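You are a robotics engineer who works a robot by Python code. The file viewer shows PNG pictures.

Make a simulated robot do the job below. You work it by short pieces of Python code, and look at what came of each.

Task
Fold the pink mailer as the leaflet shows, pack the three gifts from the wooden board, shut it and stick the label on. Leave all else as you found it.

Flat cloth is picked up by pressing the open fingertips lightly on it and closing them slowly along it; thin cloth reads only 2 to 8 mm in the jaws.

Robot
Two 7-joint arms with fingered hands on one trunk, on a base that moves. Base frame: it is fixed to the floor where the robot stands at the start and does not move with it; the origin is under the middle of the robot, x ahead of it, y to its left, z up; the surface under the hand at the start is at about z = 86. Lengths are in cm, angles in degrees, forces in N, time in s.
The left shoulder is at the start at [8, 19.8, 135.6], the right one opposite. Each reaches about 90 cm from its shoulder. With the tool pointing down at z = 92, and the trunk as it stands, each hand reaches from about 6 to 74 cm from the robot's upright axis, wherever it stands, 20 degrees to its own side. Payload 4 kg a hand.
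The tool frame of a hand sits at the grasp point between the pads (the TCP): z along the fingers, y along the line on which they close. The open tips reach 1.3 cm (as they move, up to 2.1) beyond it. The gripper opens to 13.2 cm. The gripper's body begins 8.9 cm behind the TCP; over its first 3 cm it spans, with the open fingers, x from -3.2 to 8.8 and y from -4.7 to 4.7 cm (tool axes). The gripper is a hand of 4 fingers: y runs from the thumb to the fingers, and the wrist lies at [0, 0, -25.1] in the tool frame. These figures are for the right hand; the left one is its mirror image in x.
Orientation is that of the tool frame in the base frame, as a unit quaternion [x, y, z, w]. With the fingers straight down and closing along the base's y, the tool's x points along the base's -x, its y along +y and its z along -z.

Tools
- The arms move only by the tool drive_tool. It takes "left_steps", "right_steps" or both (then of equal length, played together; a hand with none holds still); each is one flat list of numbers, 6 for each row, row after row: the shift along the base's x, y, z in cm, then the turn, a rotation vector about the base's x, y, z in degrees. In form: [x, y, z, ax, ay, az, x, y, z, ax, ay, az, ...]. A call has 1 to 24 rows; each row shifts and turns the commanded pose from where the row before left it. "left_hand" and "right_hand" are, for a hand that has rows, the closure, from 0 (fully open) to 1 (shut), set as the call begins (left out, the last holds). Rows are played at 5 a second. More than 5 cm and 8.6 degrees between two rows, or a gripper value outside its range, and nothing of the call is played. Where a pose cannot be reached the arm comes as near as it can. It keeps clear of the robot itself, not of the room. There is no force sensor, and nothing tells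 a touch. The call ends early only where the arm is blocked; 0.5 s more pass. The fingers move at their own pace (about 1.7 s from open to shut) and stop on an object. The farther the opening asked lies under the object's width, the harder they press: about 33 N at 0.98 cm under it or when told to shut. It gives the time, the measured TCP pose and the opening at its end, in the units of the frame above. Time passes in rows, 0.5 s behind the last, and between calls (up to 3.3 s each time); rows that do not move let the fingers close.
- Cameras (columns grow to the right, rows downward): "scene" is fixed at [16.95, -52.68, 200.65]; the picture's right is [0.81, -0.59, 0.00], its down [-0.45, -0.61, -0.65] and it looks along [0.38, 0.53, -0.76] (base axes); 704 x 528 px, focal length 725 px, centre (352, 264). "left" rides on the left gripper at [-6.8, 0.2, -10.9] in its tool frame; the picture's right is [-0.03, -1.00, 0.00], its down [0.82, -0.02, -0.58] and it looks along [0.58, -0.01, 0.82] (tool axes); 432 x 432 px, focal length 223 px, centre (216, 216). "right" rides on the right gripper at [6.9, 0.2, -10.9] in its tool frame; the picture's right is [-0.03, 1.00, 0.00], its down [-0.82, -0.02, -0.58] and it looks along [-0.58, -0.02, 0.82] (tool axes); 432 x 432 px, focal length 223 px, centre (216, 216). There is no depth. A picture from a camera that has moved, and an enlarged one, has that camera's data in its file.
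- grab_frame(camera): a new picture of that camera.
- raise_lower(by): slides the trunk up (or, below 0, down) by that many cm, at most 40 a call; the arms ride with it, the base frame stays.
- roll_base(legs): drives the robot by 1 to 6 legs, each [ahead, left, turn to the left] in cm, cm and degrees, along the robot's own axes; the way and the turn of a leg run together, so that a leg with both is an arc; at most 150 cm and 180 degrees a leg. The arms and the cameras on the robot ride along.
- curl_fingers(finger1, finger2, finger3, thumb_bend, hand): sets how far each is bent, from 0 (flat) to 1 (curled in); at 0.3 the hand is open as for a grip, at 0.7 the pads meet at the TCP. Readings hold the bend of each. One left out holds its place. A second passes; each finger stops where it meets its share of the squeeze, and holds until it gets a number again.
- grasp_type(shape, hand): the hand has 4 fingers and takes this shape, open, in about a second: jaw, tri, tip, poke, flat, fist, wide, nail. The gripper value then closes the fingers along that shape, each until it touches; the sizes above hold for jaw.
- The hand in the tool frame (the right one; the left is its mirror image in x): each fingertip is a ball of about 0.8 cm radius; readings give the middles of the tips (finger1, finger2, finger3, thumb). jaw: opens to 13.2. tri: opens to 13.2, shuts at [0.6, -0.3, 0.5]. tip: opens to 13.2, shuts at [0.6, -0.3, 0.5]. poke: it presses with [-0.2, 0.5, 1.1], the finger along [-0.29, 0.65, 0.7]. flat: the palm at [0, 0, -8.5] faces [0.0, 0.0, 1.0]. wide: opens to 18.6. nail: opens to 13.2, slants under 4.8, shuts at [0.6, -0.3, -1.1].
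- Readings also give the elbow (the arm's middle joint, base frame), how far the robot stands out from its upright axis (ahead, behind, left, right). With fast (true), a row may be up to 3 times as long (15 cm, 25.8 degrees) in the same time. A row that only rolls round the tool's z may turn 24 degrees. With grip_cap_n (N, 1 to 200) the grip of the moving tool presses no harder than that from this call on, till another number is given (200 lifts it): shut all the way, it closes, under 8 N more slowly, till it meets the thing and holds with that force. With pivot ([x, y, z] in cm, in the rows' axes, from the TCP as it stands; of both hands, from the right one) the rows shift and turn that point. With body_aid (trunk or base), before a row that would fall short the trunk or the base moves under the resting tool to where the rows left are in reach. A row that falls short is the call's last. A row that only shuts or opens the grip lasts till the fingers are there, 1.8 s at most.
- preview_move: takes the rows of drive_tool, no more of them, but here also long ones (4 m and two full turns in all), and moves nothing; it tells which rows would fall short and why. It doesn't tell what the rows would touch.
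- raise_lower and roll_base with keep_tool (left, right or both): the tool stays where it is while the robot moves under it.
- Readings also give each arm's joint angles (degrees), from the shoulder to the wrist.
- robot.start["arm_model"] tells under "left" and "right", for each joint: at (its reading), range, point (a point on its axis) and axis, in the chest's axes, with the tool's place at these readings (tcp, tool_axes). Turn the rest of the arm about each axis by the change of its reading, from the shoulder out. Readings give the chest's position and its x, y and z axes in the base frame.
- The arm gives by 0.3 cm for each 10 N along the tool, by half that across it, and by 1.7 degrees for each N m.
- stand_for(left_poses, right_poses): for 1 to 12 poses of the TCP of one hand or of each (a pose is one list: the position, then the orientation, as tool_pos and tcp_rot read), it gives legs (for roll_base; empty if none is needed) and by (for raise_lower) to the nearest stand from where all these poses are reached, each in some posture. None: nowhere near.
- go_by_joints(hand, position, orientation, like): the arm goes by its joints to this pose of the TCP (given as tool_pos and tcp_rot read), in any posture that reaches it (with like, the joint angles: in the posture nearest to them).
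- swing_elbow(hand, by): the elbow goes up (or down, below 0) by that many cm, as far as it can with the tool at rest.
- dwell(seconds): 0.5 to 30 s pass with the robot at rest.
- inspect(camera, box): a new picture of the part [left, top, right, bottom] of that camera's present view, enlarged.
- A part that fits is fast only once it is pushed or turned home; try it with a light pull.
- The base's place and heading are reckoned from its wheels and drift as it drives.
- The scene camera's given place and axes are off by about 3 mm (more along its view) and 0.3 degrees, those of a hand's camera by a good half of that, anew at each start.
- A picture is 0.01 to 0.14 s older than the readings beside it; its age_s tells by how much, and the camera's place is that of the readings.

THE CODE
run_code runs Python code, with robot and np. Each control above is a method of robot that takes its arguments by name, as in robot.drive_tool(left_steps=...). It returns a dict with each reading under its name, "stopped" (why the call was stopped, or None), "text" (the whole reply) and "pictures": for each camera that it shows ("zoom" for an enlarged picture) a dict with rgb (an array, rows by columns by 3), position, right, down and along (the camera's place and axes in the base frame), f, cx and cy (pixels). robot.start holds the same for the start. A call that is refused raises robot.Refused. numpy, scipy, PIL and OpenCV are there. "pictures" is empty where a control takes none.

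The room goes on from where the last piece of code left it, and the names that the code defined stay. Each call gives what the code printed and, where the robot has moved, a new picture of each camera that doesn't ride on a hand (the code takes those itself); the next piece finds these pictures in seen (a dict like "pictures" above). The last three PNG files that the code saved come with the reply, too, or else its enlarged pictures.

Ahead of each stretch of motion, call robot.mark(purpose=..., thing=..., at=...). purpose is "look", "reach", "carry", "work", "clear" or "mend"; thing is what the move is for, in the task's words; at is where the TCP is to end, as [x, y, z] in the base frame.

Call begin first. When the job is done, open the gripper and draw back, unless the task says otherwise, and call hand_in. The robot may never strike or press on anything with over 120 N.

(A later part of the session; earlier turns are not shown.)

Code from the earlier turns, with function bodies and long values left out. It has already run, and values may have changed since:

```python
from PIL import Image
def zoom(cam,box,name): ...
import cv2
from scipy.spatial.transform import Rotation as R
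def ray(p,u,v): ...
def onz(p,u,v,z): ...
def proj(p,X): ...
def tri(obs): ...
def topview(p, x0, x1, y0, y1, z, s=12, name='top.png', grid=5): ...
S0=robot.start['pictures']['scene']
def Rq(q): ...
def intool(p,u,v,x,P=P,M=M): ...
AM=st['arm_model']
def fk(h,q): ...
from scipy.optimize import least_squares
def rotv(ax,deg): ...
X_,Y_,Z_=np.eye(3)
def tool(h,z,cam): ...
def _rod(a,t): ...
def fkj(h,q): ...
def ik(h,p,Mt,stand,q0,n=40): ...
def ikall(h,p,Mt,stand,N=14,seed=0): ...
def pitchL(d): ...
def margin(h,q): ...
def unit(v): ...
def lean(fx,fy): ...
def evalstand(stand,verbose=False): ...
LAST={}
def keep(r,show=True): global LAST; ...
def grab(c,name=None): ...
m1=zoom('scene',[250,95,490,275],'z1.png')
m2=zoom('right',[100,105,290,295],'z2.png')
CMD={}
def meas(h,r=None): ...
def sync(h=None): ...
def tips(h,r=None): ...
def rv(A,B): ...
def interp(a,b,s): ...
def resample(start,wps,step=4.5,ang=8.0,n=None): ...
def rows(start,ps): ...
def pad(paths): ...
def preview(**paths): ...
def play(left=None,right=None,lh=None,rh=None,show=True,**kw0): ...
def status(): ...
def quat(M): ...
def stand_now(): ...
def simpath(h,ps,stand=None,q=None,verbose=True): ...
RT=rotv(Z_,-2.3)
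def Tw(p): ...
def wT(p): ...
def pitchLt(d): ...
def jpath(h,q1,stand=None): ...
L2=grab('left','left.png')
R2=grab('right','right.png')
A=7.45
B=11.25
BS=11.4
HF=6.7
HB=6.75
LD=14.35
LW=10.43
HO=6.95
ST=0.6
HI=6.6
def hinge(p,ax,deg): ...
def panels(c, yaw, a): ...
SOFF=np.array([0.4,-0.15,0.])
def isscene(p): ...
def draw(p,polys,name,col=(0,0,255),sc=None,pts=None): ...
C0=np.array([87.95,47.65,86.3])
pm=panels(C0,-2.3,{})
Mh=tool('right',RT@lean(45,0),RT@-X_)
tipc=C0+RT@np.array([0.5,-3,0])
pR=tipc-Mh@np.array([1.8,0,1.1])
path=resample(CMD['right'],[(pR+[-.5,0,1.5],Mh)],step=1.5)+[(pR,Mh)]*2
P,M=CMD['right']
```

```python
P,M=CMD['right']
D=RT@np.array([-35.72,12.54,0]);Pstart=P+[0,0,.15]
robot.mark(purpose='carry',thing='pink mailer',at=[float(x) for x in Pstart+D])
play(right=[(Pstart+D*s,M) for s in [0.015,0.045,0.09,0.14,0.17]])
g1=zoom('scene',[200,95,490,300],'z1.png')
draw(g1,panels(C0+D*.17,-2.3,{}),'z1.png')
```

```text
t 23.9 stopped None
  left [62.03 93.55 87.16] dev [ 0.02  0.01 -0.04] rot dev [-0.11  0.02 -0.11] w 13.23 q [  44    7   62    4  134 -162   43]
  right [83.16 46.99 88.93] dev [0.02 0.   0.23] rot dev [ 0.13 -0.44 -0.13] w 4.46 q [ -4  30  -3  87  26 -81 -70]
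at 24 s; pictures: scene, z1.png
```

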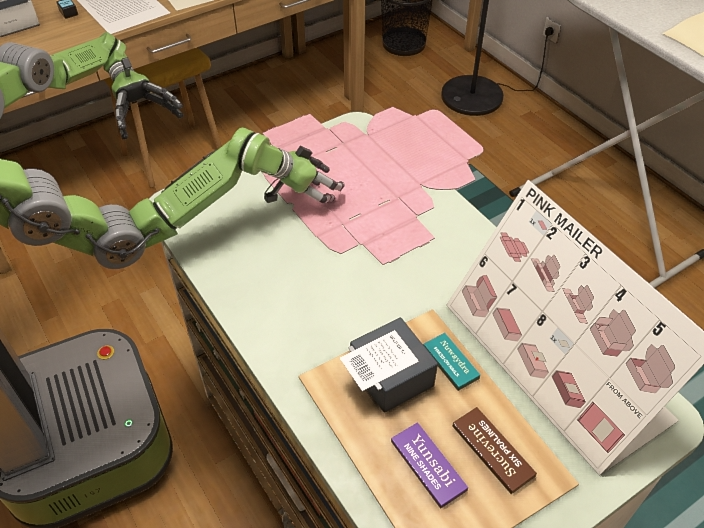

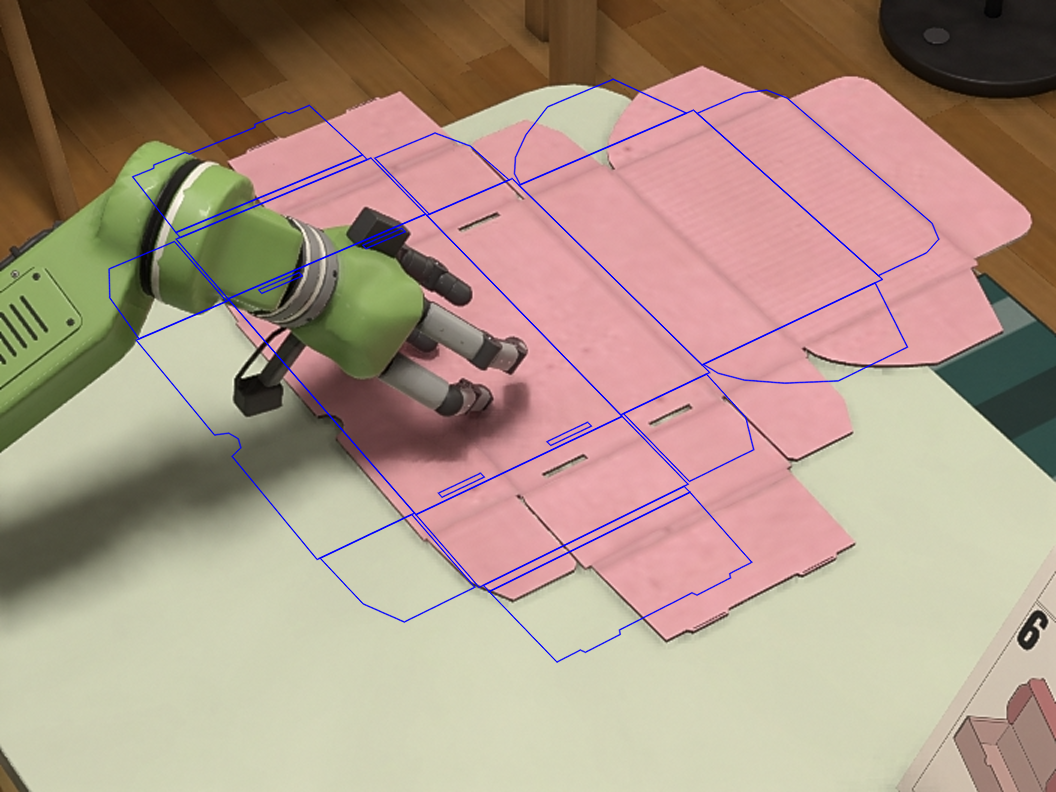

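```python
g1=zoom('scene',[295,165,355,215],'z1.png')
g2=zoom('scene',[105,70,195,145],'z2.png')
R3=grab('right','right.png')
print(LAST['right_fingertips'],tips('right'))
```

```text
[[1.74, 3.03, 0.55], [-1.81, 2.9, 0.52], [-1.81, -3.01, 0.54], [1.79, -3.01, 0.49]] [[82.46 50.06 87.31]
 [84.92 49.82 89.86]
 [84.69 43.91 89.83]
 [82.13 44.03 87.3 ]]
at 24 s; pictures: z1.png, z2.png, right.png
```

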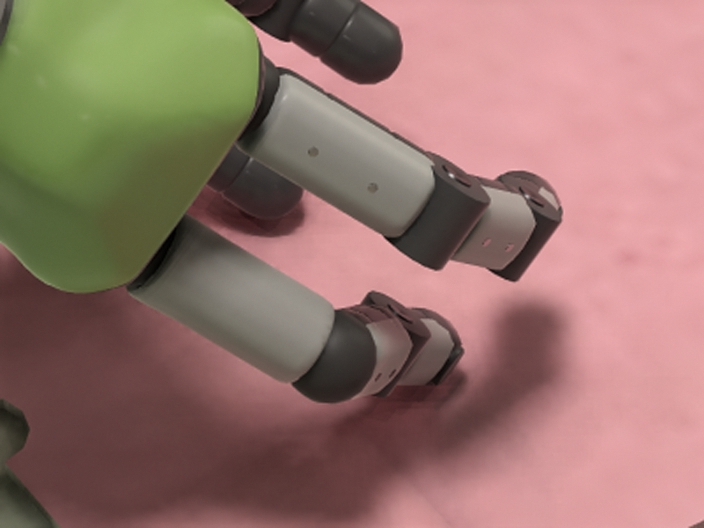

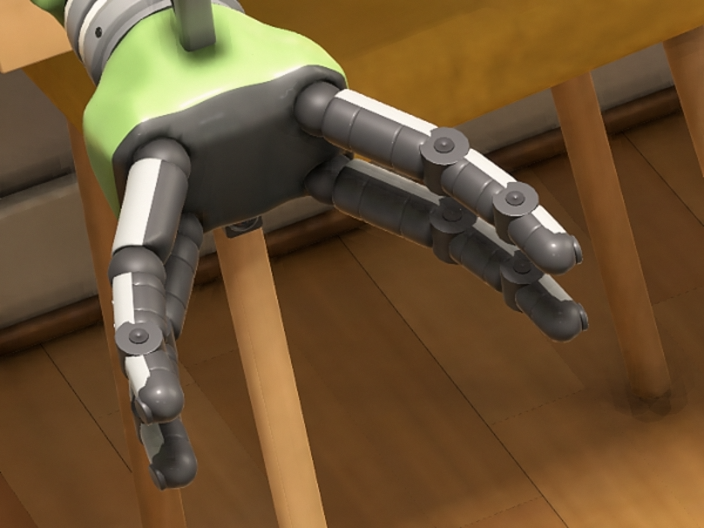

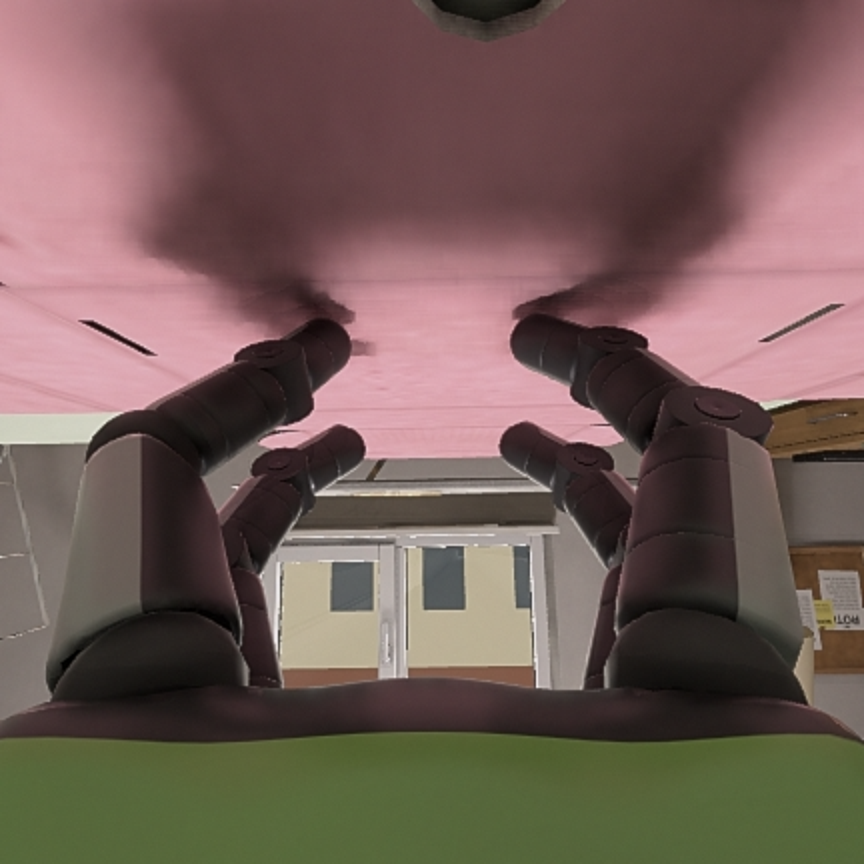

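```python
P,M=CMD['right']
tipc=C0+RT@np.array([0.5,-2.2,0]);tipc[2]=86.3+0.8
pR=tipc-Mh@np.array([1.8,0,0.53])
robot.mark(purpose='mend',thing='pink mailer',at=[float(x) for x in pR])
path=[(P+[0,0,.9],M)]+resample((P+[0,0,.9],M),[(pR+[-1,0,1.4],M),(pR+[0,0,.8],M)],n=5)+[(pR+[0,0,.3],M),(pR+[0,0,-.2],M)]
play(right=path,rh=0.0)
print(LAST['right_fingertips'],tips('right'))
```

```text
t 25.7 stopped None
  left [61.98 93.54 87.18] dev [-0.03  0.   -0.02] rot dev [-0.06  0.07 -0.05] w 13.23 q [  44    7   62    4  134 -162   43]
  right [89.27 45.4  88.7 ] dev [0.01 0.   0.15] rot dev [-0.06 -0.07  0.04] w 13.15 q [ -3  43  -6  68  23 -70 -76]
[[1.74, 7.43, 0.4], [-1.81, 7.39, 0.57], [-1.77, -7.42, 0.52], [1.84, -7.41, 0.47]] [[88.62 52.86 87.18]
 [91.24 52.72 89.57]
 [90.59 37.92 89.59]
 [88.01 38.03 87.07]]
at 26 s; pictures: scene
```

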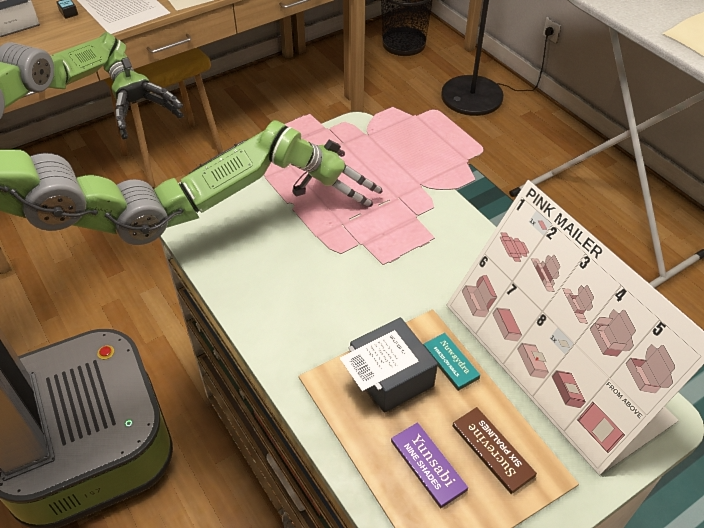

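```python
P,M=CMD['right'];Pstart=P+[0,0,-.05]
robot.mark(purpose='carry',thing='pink mailer',at=[float(x) for x in Pstart+D])
play(right=[(Pstart+D*s,M) for s in [0.012,0.04,0.07,0.09]])
g1=zoom('scene',[200,95,490,300],'z1.png')
draw(g1,panels(C0+D*.09,-2.3,{}),'z1.png')
```

```text
t 26.9 stopped None
  left [62.02 93.55 87.16] dev [ 0.01  0.01 -0.04] rot dev [-0.06  0.07 -0.05] w 13.23 q [  44    7   62    4  134 -162   43]
  right [86.25 46.62 88.81] dev [ 0.16 -0.03  0.31] rot dev [-0.13 -0.28 -0.11] w 13.08 q [ -4  35  -4  78  24 -76 -73]
at 27 s; pictures: scene, z1.png
```

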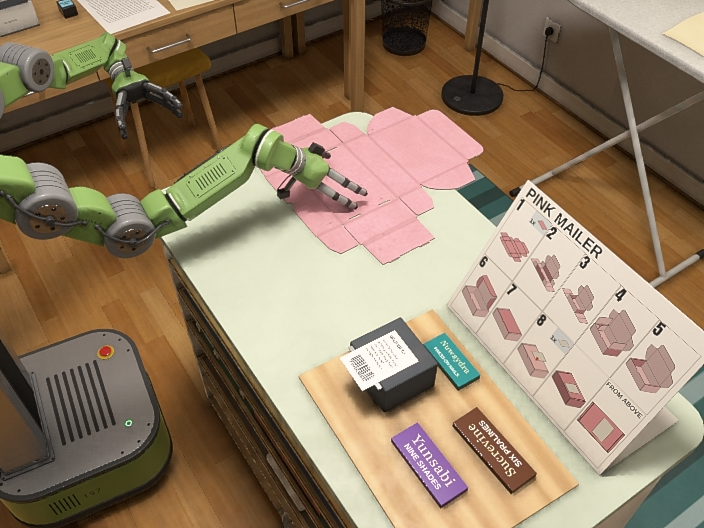

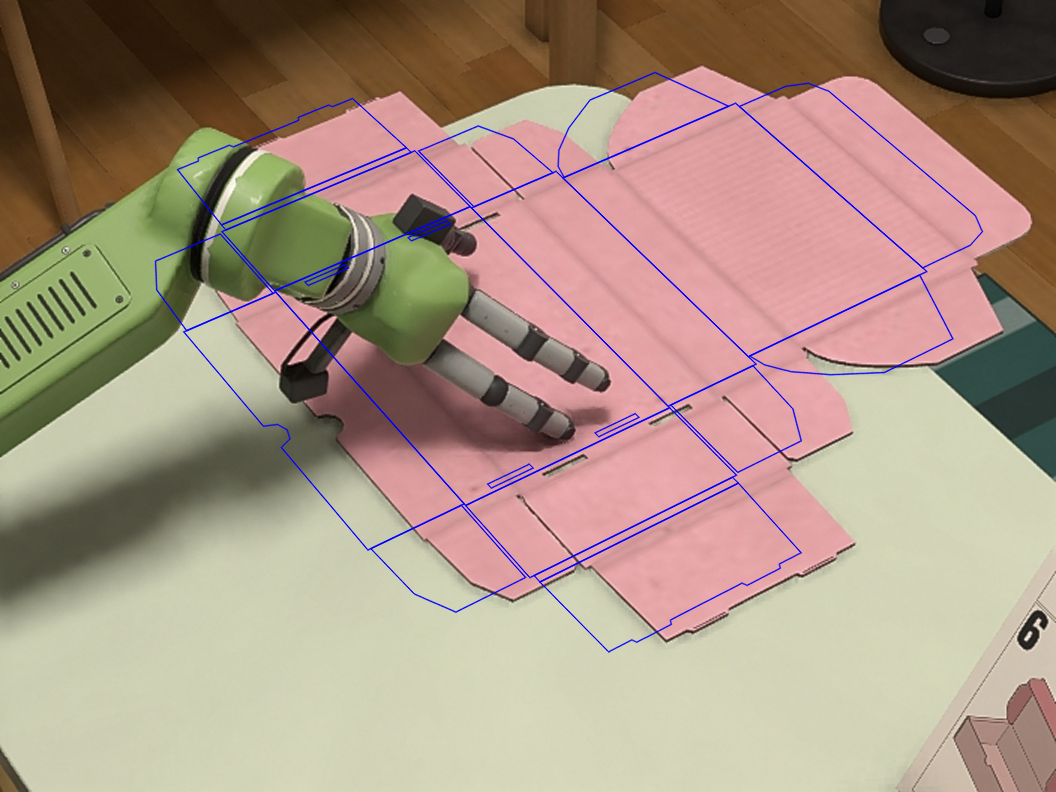

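```python
m1b=zoom('scene',[250,95,490,275],'z1.png')
def shift(a,b,box):
    l,t,r_,bo=box
    A_=cv2.cvtColor(a['rgb'],cv2.COLOR_RGB2GRAY)[t:bo,l:r_].astype(np.float32);B_=cv2.cvtColor(b['rgb'],cv2.COLOR_RGB2GRAY)[t:bo,l:r_].astype(np.float32)
    W=np.eye(2,3,dtype=np.float32)
    cc,W=cv2.findTransformECC(A_,B_,W,cv2.MOTION_TRANSLATION,(3,100,1e-6),None,5)
    return cc,W[:,2]
print(shift(m1,m1b,(600,210,680,290)),shift(m1,m1b,(470,380,560,460)),shift(m1,m1b,(360,460,450,510)),shift(m1,m1b,(480,30,560,70)),shift(m1,m1b,(250,5,370,70)))
for yaw in [0,-20,-35,-45,-60]:
  for pit in [0,15,25]:
    z=rotv(Z_,yaw)@np.array([np.cos(np.radians(pit)),0,-np.sin(np.radians(pit))])
    Mt=tool('left',z,np.cross(Z_,z)); Mt2=tool('left',z,-np.cross(Z_,z))
    o=[]
    for m in (Mt,Mt2):
        q,e,ps=ik('left',[84,71.5,86.3],m,stand_now(),[10,40,0,40,100,-80,0],60);o.append((round(e,2),np.round(q).astype(int).tolist()))
    print(yaw,pit,o)
```

```text
(0.9999666295229408, array([-0.03, -0.  ], dtype=float32)) (0.9995870362696835, array([ 0.  , -0.01], dtype=float32)) (0.999746923275444, array([-0.02,  0.01], dtype=float32)) (0.9999603626641993, array([-0.01, -0.01], dtype=float32)) (0.9999693951169323, array([-0.01, -0.01], dtype=float32))
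0 0 [(np.float64(0.01), [-21, 19, -12, 76, 69, 36, 95]), (np.float64(0.01), [-21, 18, -10, 75, -93, -36, 113])]
0 15 [(np.float64(0.0), [-20, 17, -10, 87, 114, 41, 47]), (np.float64(0.0), [-20, 9, 8, 77, -46, -41, 70])]
0 25 [(np.float64(0.01), [-19, -10, 63, 34, 121, 41, 45]), (np.float64(0.0), [-19, 8, 14, 77, -24, -52, 56])]
-20 0 [(np.float64(0.01), [-8, 12, -7, 79, 162, -7, 21]), (np.float64(0.01), [-8, 13, -9, 80, 162, -7, -158])]
-20 15 [(np.float64(0.0), [-8, -18, 75, 19, 68, -3, 113]), (np.float64(0.0), [-8, 3, 11, 80, 12, -23, 0])]
-20 25 [(np.float64(0.01), [-8, -16, 89, 3, 14, -12, 172]), (np.float64(0.01), [-8, 5, 14, 82, 14, -42, 8])]
-35 0 [(np.float64(0.02), [1, 5, 15, 61, 116, -32, 79]), (np.float64(0.0), [1, 14, -5, 73, 112, -32, -98])]
-35 15 [(np.float64(0.0), [0, -4, 35, 59, 68, -34, 126]), (np.float64(0.0), [0, 9, 6, 79, 62, -37, -45])]
-35 25 [(np.float64(0.0), [0, -4, 41, 59, 49, -45, 149]), (np.float64(0.0), [0, 9, 11, 81, 47, -50, -24])]
-45 0 [(np.float64(0.0), [6, 11, 14, 54, 115, -50, 87]), (np.float64(0.0), [6, 18, -3, 66, 113, -49, -91])]
-45 15 [(np.float64(0.0), [5, 4, 26, 59, 81, -50, 120]), (np.float64(0.0), [5, 14, 5, 75, 78, -51, -56])]
-45 25 [(np.float64(0.01), [4, 4, 32, 60, 65, -57, 138]), (np.float64(0.0), [4, 14, 9, 76, 64, -60, -37])]
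-60 0 [(np.float64(0.0), [11, 25, 11, 35, 121, -74, 90]), (np.float64(0.0), [11, 32, -6, 48, 119, -74, -87])]
-60 15 [(np.float64(0.0), [10, 18, 20, 48, 95, -71, 113]), (np.float64(0.0), [10, 25, 1, 62, 94, -72, -64])]
-60 25 [(np.float64(0.0), [9, 16, 25, 51, 81, -75, 127]), (np.float64(0.0), [9, 24, 5, 66, 81, -77, -49])]
at 27 s; pictures: z1.png
```

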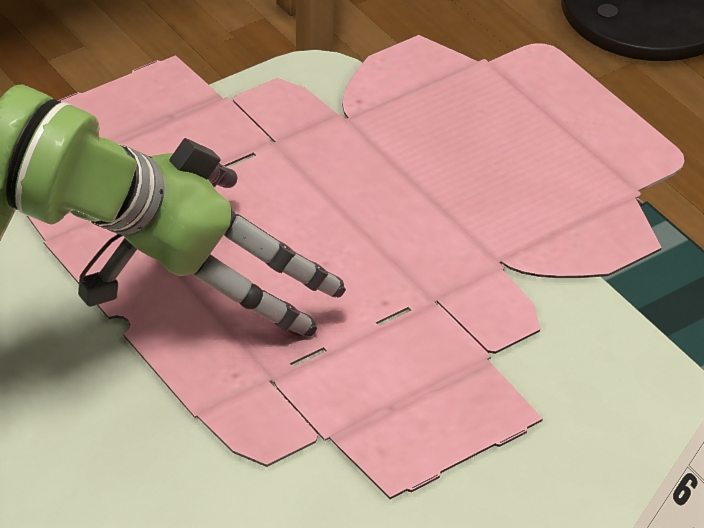

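```python
zp=rotv(Z_,-62)@X_
Mp=tool('left',zp,np.cross(Z_,zp))
pP=np.array([85.0,71.45,86.2])-0.5*zp
robot.mark(purpose='reach',thing='pink mailer',at=[float(x) for x in pP])
pl=resample(CMD['left'],[(pP-9*zp+[-1,2,0],Mp),(pP-4.5*zp,Mp)],step=3.5,ang=8.3)
P,M=CMD['right']
pr=resample(CMD['right'],[(P+[0,0,2.5],M),(P+[-1,0,4],M)],step=1.5)
simpath('left',pl);preview(left=pl,right=pr)
play(left=pl,right=pr,lh=0.6)
L3=grab('left');draw(L3,panels(C0-[0,0,.07],-2.3,{}),'left.png',pts=tips('left'))
```

```text
left max err 0.00 at 0 qmin [  17   11   19    7  122 -157   48] qmax [ 42  23  54  29 134 -84  98] end [ 17  23  19  27 122 -84  92] elbow minz 100
every row is in reach
left fingertips at the last pose, as now bent (base frame): [[84.6, 76.3, 78.8], [81.4, 74.6, 78.8], [81.4, 74.6, 93.6], [84.6, 76.3, 93.6]]
right fingertips at the last pose, as now bent (base frame): [[84.5, 54.0, 90.8], [87.0, 53.9, 93.3], [86.4, 39.1, 93.3], [83.9, 39.2, 90.7]]
t 30.9 stopped None
  left [82.81 75.95 86.09] dev [ 0.16  0.09 -0.11] rot dev [ 0.18 -0.04 -0.08] w 5.2 q [ 18  20  30  17 123 -85  90]
  right [84.9  46.61 92.37] dev [-0.19 -0.04 -0.13] rot dev [-0.12  0.08 -0.11] w 13.13 q [ -4  31   6  80  28 -85 -69]
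at 31 s; pictures: scene, left.png
```

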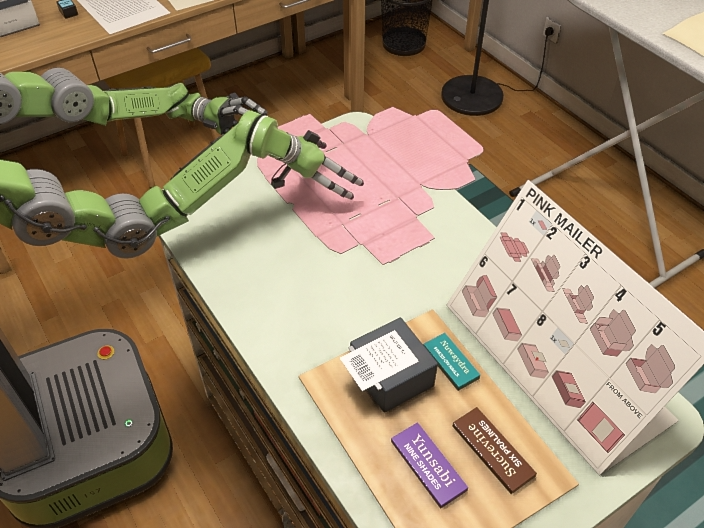

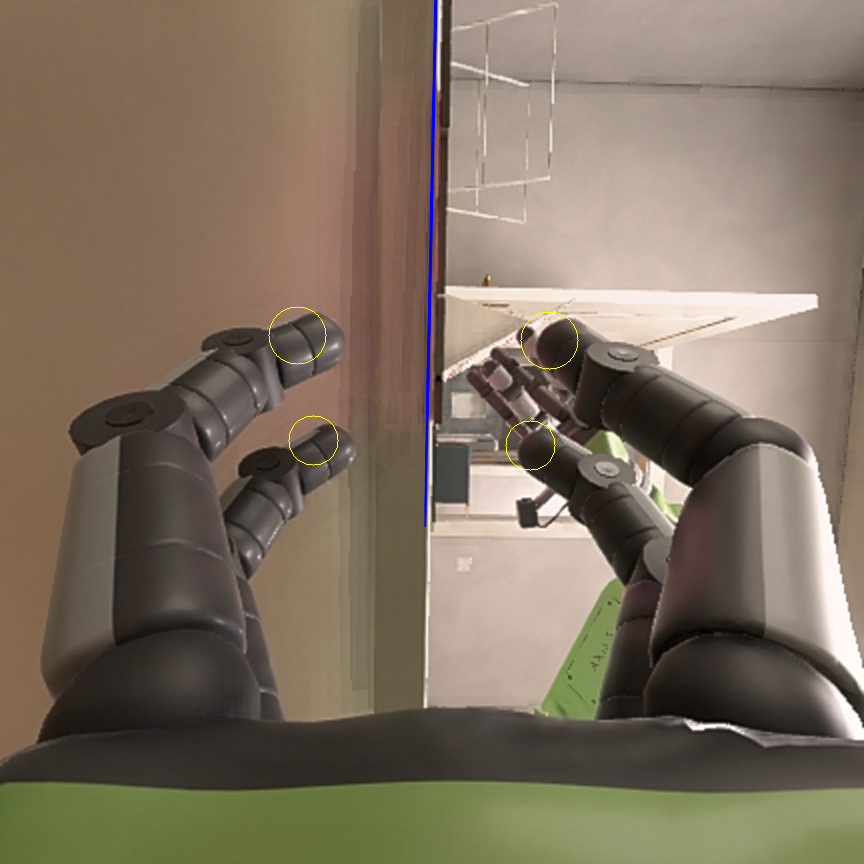

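```python
print(LAST['left_fingertips'])
pP=np.array([84.85,71.45,86.3])-0.5*zp
play(left=resample(CMD['left'],[(pP,Mp)],step=1.6))
play(left=[CMD['left']],lh=1.0,grip_cap_n=25)
print(LAST['left_fingertips'],tips('left'))
Dn=unit(D)
robot.mark(purpose='carry',thing='pink mailer',at=[float(x) for x in pP+D])
play(left=[(pP+Dn*.3,Mp),(pP+Dn*.6,Mp)])
m1b=zoom('scene',[250,95,490,275],'z1.png')
print(shift(m1,m1b,(600,210,680,290)),shift(m1,m1b,(470,380,560,460)),shift(m1,m1b,(360,460,450,510)),shift(m1,m1b,(480,30,560,70)))
L3=grab('left','left.png')
```

```text
[[-1.79, 3.45, 0.47], [1.77, 3.47, 0.46], [1.77, -3.43, 0.46], [-1.78, -3.42, 0.51]]
t 32.1 stopped None
  left [84.84 71.94 86.18] dev [ 0.22  0.05 -0.12] rot dev [ 0.08  0.02 -0.03] w 5.2 q [ 13  28  21  18 123 -80  86]
  right [84.89 46.59 92.38] dev [-0.2  -0.06 -0.12] rot dev [-0.12  0.08 -0.11] w 13.13 q [ -4  30   7  79  28 -85 -69]
t 35.0 stopped None
  left [84.59 71.94 86.15] dev [-0.03  0.05 -0.15] rot dev [ 0.2  -0.12  0.15] w 0.0 q [ 13  27  21  18 123 -79  86]
  right [84.9  46.59 92.38] dev [-0.19 -0.06 -0.12] rot dev [-0.12  0.08 -0.11] w 13.13 q [ -4  30   7  79  28 -85 -69]
[[-1.74, 0.8, 0.48], [1.72, 0.76, 0.36], [1.77, -0.6, 0.43], [-1.76, -0.46, 0.52]] [[86.35 72.34 85.35]
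 [83.24 70.81 85.38]
 [83.23 70.72 86.74]
 [86.39 72.31 86.61]]
t 35.7 stopped None
  left [84.24 72.06 86.25] dev [ 0.18 -0.05 -0.05] rot dev [ 0.2  -0.12  0.15] w 0.0 q [ 13  24  24  19 123 -79  87]
  right [84.87 46.58 92.41] dev [-0.22 -0.07 -0.09] rot dev [-0.12  0.08 -0.11] w 13.13 q [ -4  30   7  79  28 -85 -69]
(0.932445161332633, array([-8.23,  4.51], dtype=float32)) (0.8418097431780764, array([-13.55,   5.35], dtype=float32)) (0.9875459398288695, array([-14.91,   4.96], dtype=float32)) (0.9853739207799198, array([-6.12,  4.26], dtype=float32))
at 36 s; pictures: scene, z1.png, left.png
```

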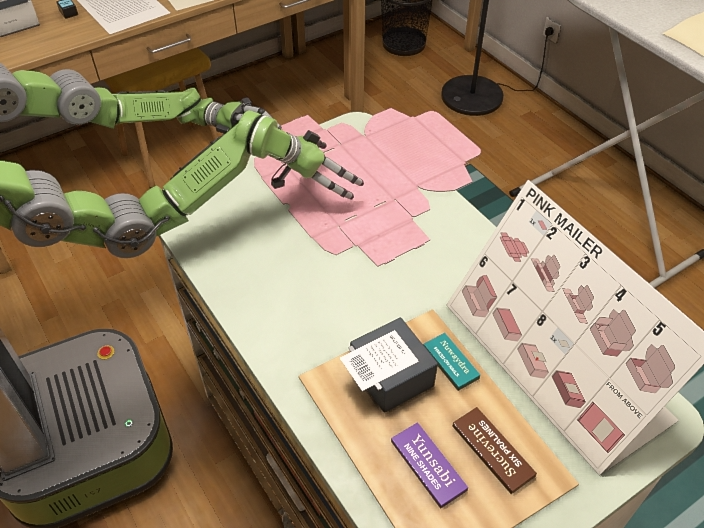

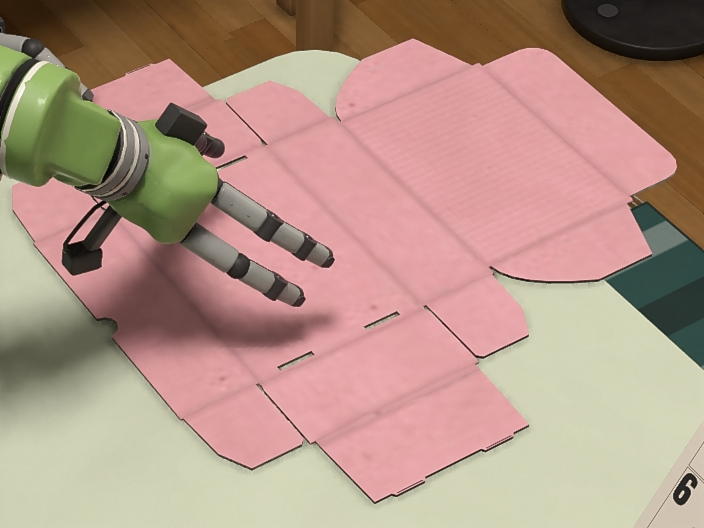

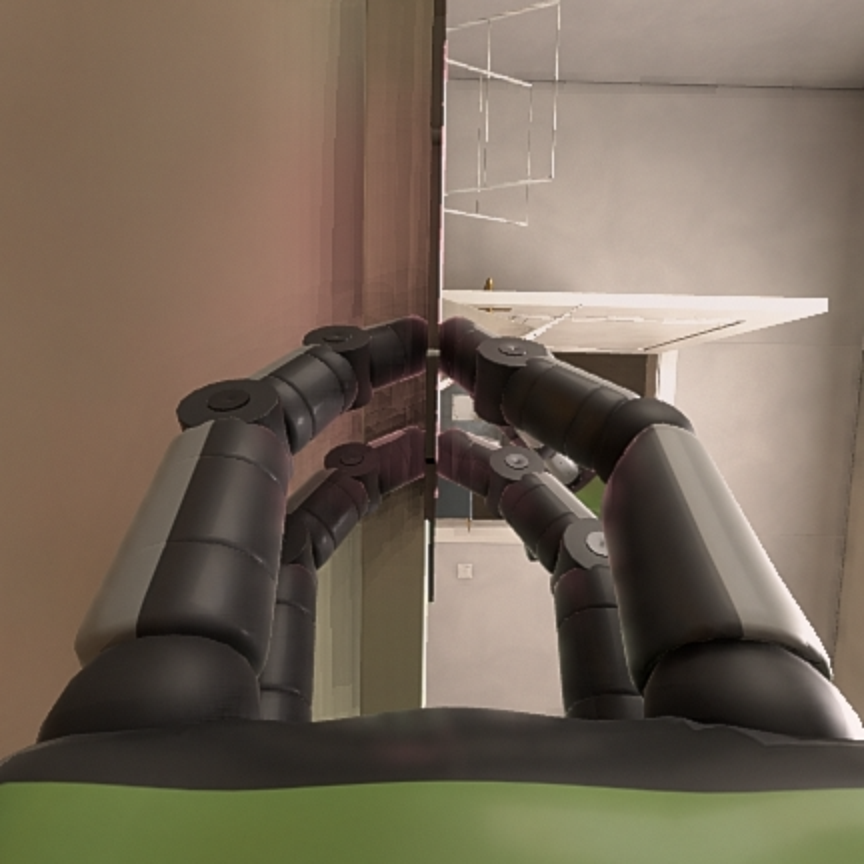

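```python
def rigid2(a,b):
    a=np.array(a)[:,:2];b=np.array(b)[:,:2];ca=a.mean(0);cb=b.mean(0)
    Hh=(a-ca).T@(b-cb);th=np.arctan2(Hh[0,1]-Hh[1,0],Hh[0,0]+Hh[1,1])
    Rm=rotv(Z_,np.degrees(th));t=np.r_[cb,0]-Rm@np.r_[ca,0]
    return np.degrees(th),Rm,t,(a@Rm[:2,:2].T+t[:2]-b)
a=[onz(m1,*p,86.3)+SOFF for p in [(390,497),(542,421),(419,36),(661,248),(266,464)]]
b=[onz(m1b,*p,86.3)+SOFF for p in [(375,503),(529,426),(412,39),(652,254),(251,468)]]
th,Rm,t,res=rigid2(a,b);C1=Rm@C0+t;yaw1=-2.3+th
print(th,C1,res)
Cg=Tw([4.6,-8.5,.1]);Rg=rotv(Z_,-2.3-yaw1)
P,M=meas('left');P=CMD['left'][0]*[0,0,1]+P*[1,1,0]
Pg=Cg+Rg@(P-C1);Pg[2]=86.35;Mg=Rg@Mp
print(Pg)
def ease(a,b,n):
    s=np.linspace(0,1,n+1)[1:];s=0.5*s+0.5*(3*s**2-2*s**3)
    return [interp(a,b,x) for x in s]
pl=ease(CMD['left'],(Pg,Mg),15)
tipc=Cg+RT@np.array([1.0,-2.2,0]);tipc[2]=86.3+0.8
pRh=tipc-Mh@np.array([1.8,0,0.5])
pr=ease(CMD['right'],(pRh+[0,0,2.0],Mh),15)
simpath('left',pl);simpath('right',pr);preview(left=pl,right=pr)
```

```text
-0.5019650715233095 [87.04 47.84 86.3 ] [[ 0.07  0.07]
 [-0.05 -0.04]
 [-0.03 -0.07]
 [-0.02  0.06]
 [ 0.03 -0.02]]
[48.34 85.67 86.35]
left max err 0.00 at 14 qmin [  13  -50   26   24  119 -146   90] qmax [ 61  19  54  71 142 -79 131] end [  61  -50   54   70  142 -146  131] elbow minz 96
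right max err 0.00 at 14 qmin [ -30  -33    8   82   14 -101  -68] qmax [ -4  28  26 131  29 -87 -41] end [-30 -33  26 131  14 -99 -41] elbow minz 93
every row is in reach
left fingertips at the last pose, as now bent (base frame): [[50.2, 86.2, 85.5], [47.0, 84.5, 85.6], [47.0, 84.5, 86.8], [50.2, 86.2, 86.7]]
right fingertips at the last pose, as now bent (base frame): [[52.5, 66.6, 89.0], [55.1, 66.5, 91.5], [54.5, 51.7, 91.5], [51.9, 51.8, 88.9]]
at 36 s; pictures: scene
```

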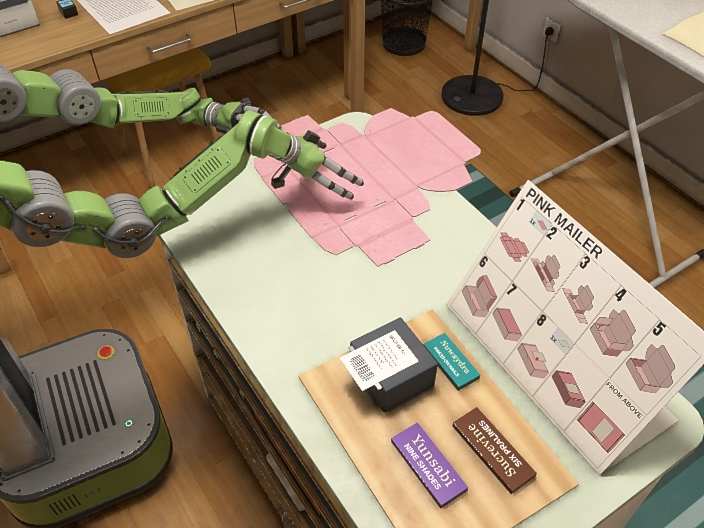

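```python
play(left=pl,right=pr)
g1=zoom('scene',[70,90,370,315],'z1.png')
draw(g1,panels(Cg,-2.3,{}),'z1.png')
```

```text
STOPPED stopped in row 12 (left hand): the arm was blocked (arm near the robot's body); the commanded pose is now the measured one
clock: 38.8
left_tool_pos: [58.5, 81.93, 86.16]
left_tcp_rot: [-0.173, 0.687, -0.684, 0.174]
left_width: 0.0
left_shape: jaw
left_bend: [0.7, 0.71, 0.71, 0.7]
left_fingertips: [[-1.74, 0.8, 0.48], [1.72, 0.76, 0.36], [1.77, -0.6, 0.43], [-1.9, -0.43, 0.39]]
left_joint angles: [38.4, -37.3, 48.9, 66.9, 124.9, -109.4, 113.5]
left_elbow: [20.86, 90.02, 96.17]
right_tool_pos: [62.42, 55.55, 91.25]
right_tcp_rot: [0.018, 0.924, -0.009, 0.383]
right_width: 13.13
right_shape: jaw
right_bend: [0.3, 0.3, 0.3, 0.31]
right_fingertips: [[1.74, 7.43, 0.4], [-1.81, 7.39, 0.57], [-1.77, -7.42, 0.52], [1.84, -7.41, 0.47]]
right_joint angles: [-17.3, -12.9, 20.1, 122.0, 24.7, -102.0, -50.9]
right_elbow: [18.61, 52.95, 92.29]
left joints allow a turn about the tool's z of: [290.0, -50.0]
right joints allow a turn about the tool's z of: [220.0, -120.0]
trunk travel left (down, up): [-66.1, 17.9]
robot x, y, heading: [12.49, 73.7, -9.6]
stands out: [56.3, 27.5, 41.9, 28.2]
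chest position: [12.57, 73.64, 125.11]
chest axes: [[0.985, -0.1727, -0.0025], [0.1727, 0.985, -0.0007], [0.0026, 0.0003, 1.0]]
stopped in row 12 (left hand): the arm was blocked (arm near the robot's body); the commanded pose is now the measured one
t 38.8 stopped stopped in row 12 (left hand): the arm was blocked (arm near the robot's body); the commanded pose is now the measured one
  left [58.5  81.93 86.16] dev [10.16 -3.74 -0.19] rot dev [ 0.26 -0.02 -0.1 ] w 0.0 q [  38  -37   49   67  125 -109  114]
  right [62.42 55.55 91.25] dev [ 9.24 -3.65  0.52] rot dev [-0.16 -0.02  0.  ] w 13.13 q [ -17  -13   20  122   25 -102  -51]
at 39 s; pictures: scene, z1.png
```

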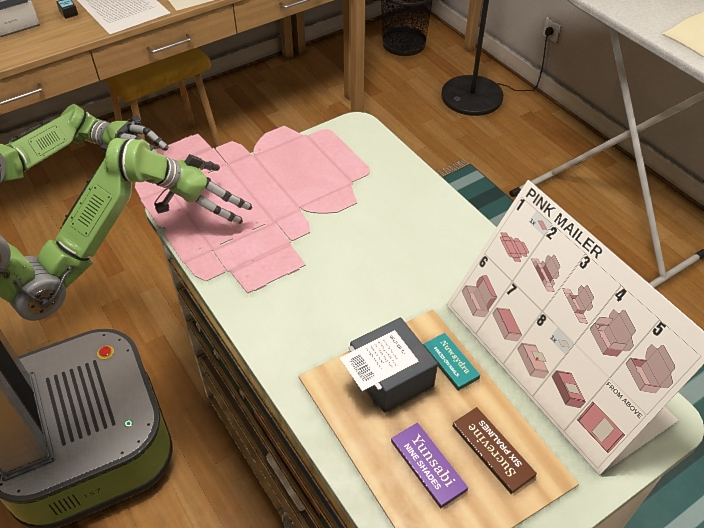

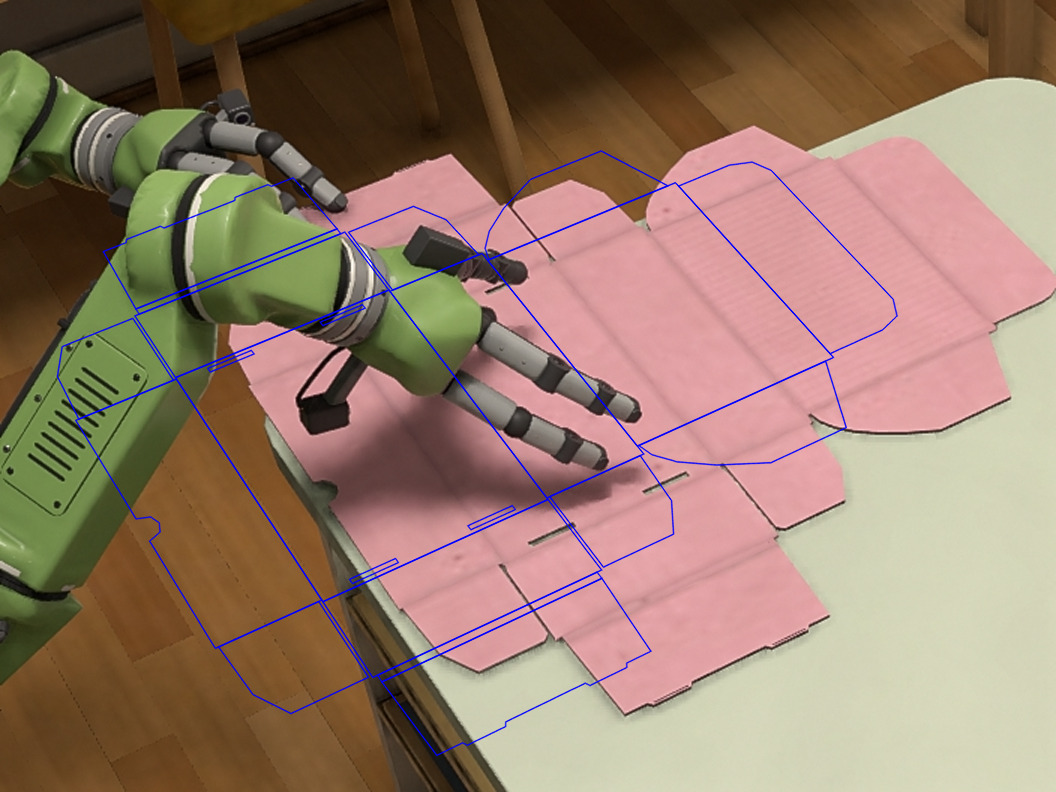

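```python
sync()
def play(left=None,right=None,lh=None,rh=None,show=True,**kw0):
    paths={h:p for h,p in dict(left=left,right=right).items() if p}
    paths,n=pad(paths)
    k=int(np.ceil(n/24));sz=int(np.ceil(n/k))
    for i in range(0,n,sz):
        kw=dict(kw0)
        for h,p in paths.items():
            kw[h+'_steps']=rows(CMD[h],p[i:i+sz])
        if i==0:
            if lh is not None: kw['left_hand']=float(lh)
            if rh is not None: kw['right_hand']=float(rh)
        r=keep(robot.drive_tool(**kw),False)
        for h,p in paths.items(): CMD[h]=p[i:i+sz][-1]
        if r['stopped']:
            print('STOPPED',r['stopped'])
            for h in paths: sync(h)
            status();raise RuntimeError('stopped')
    if show: status()
    return r
def postures(h,p,Mt,stand,sgn=-1,verbose=True):
    # all planar solutions, by J3
    Rc=rotv(Z_,stand[2]);chest=np.array([stand[0]+.1,stand[1],stand[3]]);out=[]
    pc=Rc.T@(np.array(p)-chest);Mc=Rc.T@Mt
    q=ik(h,p,Mt,stand,[10,0,20,80,90,sgn*100,0],60)[0]
    for j3 in range(-25,96,15):
        rg=np.array(AM[h]['range']);idx=[0,1,3,4,5,6]
        def f(x):
            qq=np.insert(x,2,j3);a,b,_,_=fkj(h,qq);return np.r_[a-pc,20*R.from_matrix(b@Mc.T).as_rotvec()]
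        s=least_squares(f,np.clip(q[idx],rg[idx,0]+.1,rg[idx,1]-.1),bounds=(rg[idx,0],rg[idx,1]),max_nfev=30)
        if np.linalg.norm(s.fun)<.1:
            qq=np.insert(s.x,2,j3);ps=fkj(h,qq)[3];out.append(qq)
            if verbose: print('  ',np.round(qq).astype(int),'J3pt',np.round(ps[2],1),'elbow',np.round(ps[3],1))
    return out
print('now',fkj('left',LAST['left_joint angles'])[3][2:4])
P,M=meas('left')
print('end of drag');o=postures('left',P+RT@[-3.8,3.3,0],M,stand_now())
print('front');o=postures('left',Tw([11-13-3.8,2,-3]),pitchLt(15),stand_now())
print('back');o=postures('left',Tw([11+13+3.8,2,-3]),pitchLt(15),stand_now())
g1=zoom('scene',[120,110,380,305],'z1.png')
draw(g1,panels(Cg+(P-Pg)*[1,1,0],-2.3,{}),'z1.png')
```

```text
now [[ -0.26  13.28 -13.33]
 [  5.18  17.59 -29.04]]
end of drag
   [  49   -2  -25  114  133 -125  130] J3pt [  7.2  19.1 -16.7] elbow [  4.3  15.7 -33.3]
   [  49  -10  -10  107  133 -125  131] J3pt [  5.8  17.4 -16.5] elbow [  4.3  15.6 -33.5]
   [  49  -18    5   98  133 -125  130] J3pt [  4.4  15.8 -16. ] elbow [  4.3  15.7 -33.1]
   [  49  -25   20   89  133 -125  128] J3pt [  3.   14.2 -15.2] elbow [  4.4  15.8 -32.2]
   [  49  -32   35   79  132 -125  125] J3pt [  1.8  12.8 -14.1] elbow [  4.7  16.1 -30.7]
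   [  49  -39   50   67  131 -125  121] J3pt [  0.7  11.6 -12.9] elbow [  5.1  16.6 -28.8]
   [  49  -46   65   53  130 -125  116] J3pt [ -0.2  10.6 -11.7] elbow [  5.7  17.3 -26.3]
   [  49  -51   80   37  129 -124  109] J3pt [ -0.9   9.8 -10.6] elbow [  6.7  18.4 -23.5]
   [  49  -53   95   17  127 -123  101] J3pt [ -1.1   9.6 -10.2] elbow [  8.1  20.1 -20.1]
front
   [  24  -13  -25  127  125 -135   46] J3pt [  4.4  18.1 -16.3] elbow [ -2.3  15.1 -31.9]
   [  24  -20  -10  120  125 -135   46] J3pt [  2.5  17.2 -15.7] elbow [ -2.4  15.1 -32.1]
   [  24  -28    5  112  125 -135   45] J3pt [  0.6  16.4 -14.8] elbow [ -2.3  15.1 -31.7]
   [  24  -36   20  103  123 -134   43] J3pt [ -1.2  15.6 -13.6] elbow [ -2.2  15.2 -30.7]
   [  24  -44   35   94  122 -132   39] J3pt [ -2.9  14.9 -12.1] elbow [ -1.9  15.3 -29.2]
   [  24  -52   50   83  119 -130   34] J3pt [ -4.3  14.2 -10.4] elbow [ -1.5  15.5 -27.3]
   [  24  -60   65   71  117 -128   28] J3pt [-5.5 13.7 -8.5] elbow [ -0.8  15.8 -24.8]
back
   [  13   53  -25   45  110 -112   19] J3pt [ 20.7  22.7 -10.1] elbow [ 31.4  25.3 -23.3]
   [  13   44  -10   40  110 -112   20] J3pt [ 19.1  22.3 -11.9] elbow [ 31.2  25.2 -23.8]
   [  13   38    5   29  110 -111   18] J3pt [ 17.8  22.  -13.1] elbow [ 31.6  25.3 -22.8]
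   [  13   40   20    3  108 -107    6] J3pt [ 18.1  22.1 -12.9] elbow [ 34.   25.9 -18.2]
at 39 s; pictures: z1.png
```

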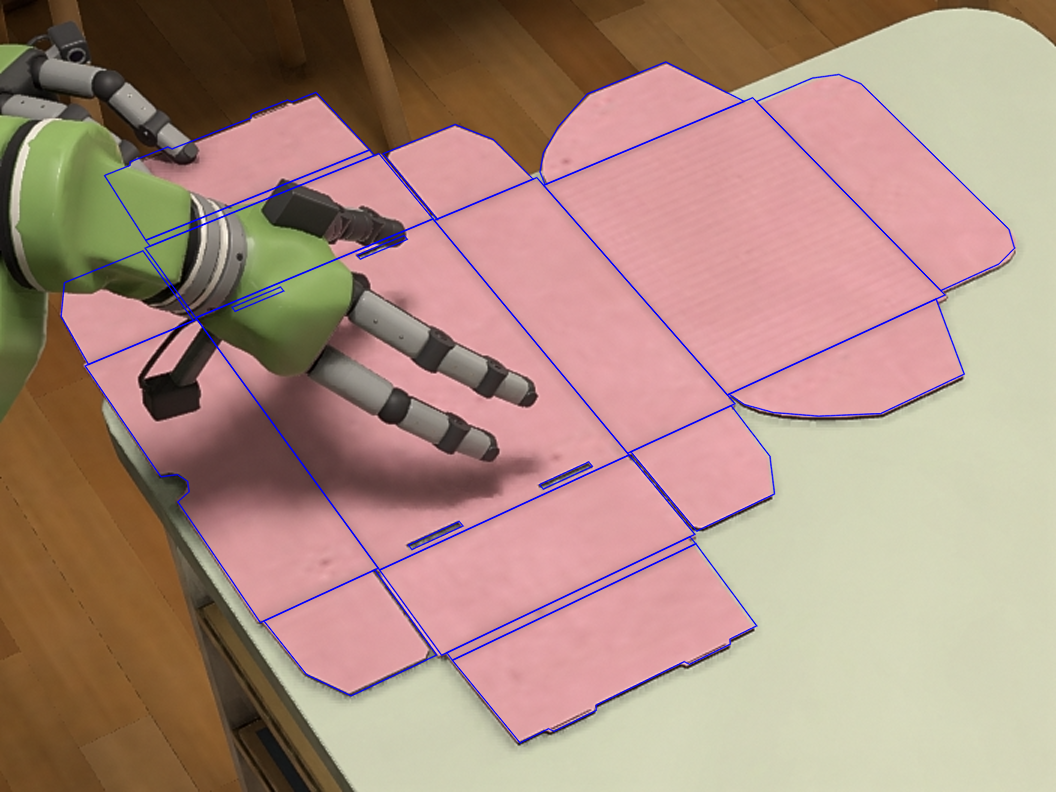

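```python
P,M=meas('left')
Cnow=Cg+(P-Pg)*[1,1,0]
Cg2=Tw([10.5,-8.5,.1]);Pg2=P+(Cg2-Cnow)*[1,1,0];Pg2[2]=86.35
robot.mark(purpose='carry',thing='pink mailer',at=[float(x) for x in Pg2])
r=keep(robot.swing_elbow(hand='left',by=-3.5));sync('left')
pl=ease(CMD['left'],(Pg2,Mg),5)
tipc=Cg2+RT@np.array([0.8,-2.2,0]);tipc[2]=86.3+0.8
pRh=tipc-Mh@np.array([1.8,0,0.5])
pr=ease(CMD['right'],(pRh+[0,0,1.0],Mh),5)
play(left=pl,right=pr)
robot.mark(purpose='reach',thing='floor of the pink mailer',at=[float(x) for x in pRh])
play(right=[(pRh+[0,0,.2],Mh),(pRh+[0,0,-.3],Mh)])
print(tips('right'))
g1=zoom('scene',[100,100,360,295],'z1.png')
draw(g1,panels(Cg2,-2.3,{}),'z1.png')
```

```text
t 39.8 stopped: None
  left [58.46, 81.89, 86.17] [-0.173, 0.687, -0.684, 0.174] w 0.0 q [38.4, -33.6, 40.6, 74.2, 124.9, -109.4, 116.2]
  right [62.31, 55.62, 91.28] [0.019, 0.923, -0.01, 0.383] w 13.13 q [-17.3, -15.6, 25.3, 119.1, 24.5, -101.5, -51.0]
t 41.9 stopped None
  left [54.28 85.55 86.14] dev [ 0.04  0.12 -0.21] rot dev [0.41 0.02 0.06] w 0.0 q [  50  -37   42   74  132 -127  124]
  right [58.81 59.08 89.67] dev [-0.07  0.11 -0.06] rot dev [-0.16 -0.07 -0.  ] w 13.13 q [-26 -22  24 122  16 -97 -45]
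t 42.6 stopped None
  left [54.27 85.49 86.3 ] dev [ 0.03  0.06 -0.05] rot dev [ 0.45 -0.14  0.06] w 0.0 q [  50  -37   42   74  132 -127  124]
  right [58.66 59.08 88.7 ] dev [-0.22  0.11  0.27] rot dev [ 0.08 -0.44 -0.02] w 13.13 q [-26 -22  22 122  15 -94 -46]
[[58.03 66.54 87.19]
 [60.63 66.39 89.6 ]
 [59.97 51.6  89.58]
 [57.4  51.72 87.05]]
at 43 s; pictures: scene, z1.png
```

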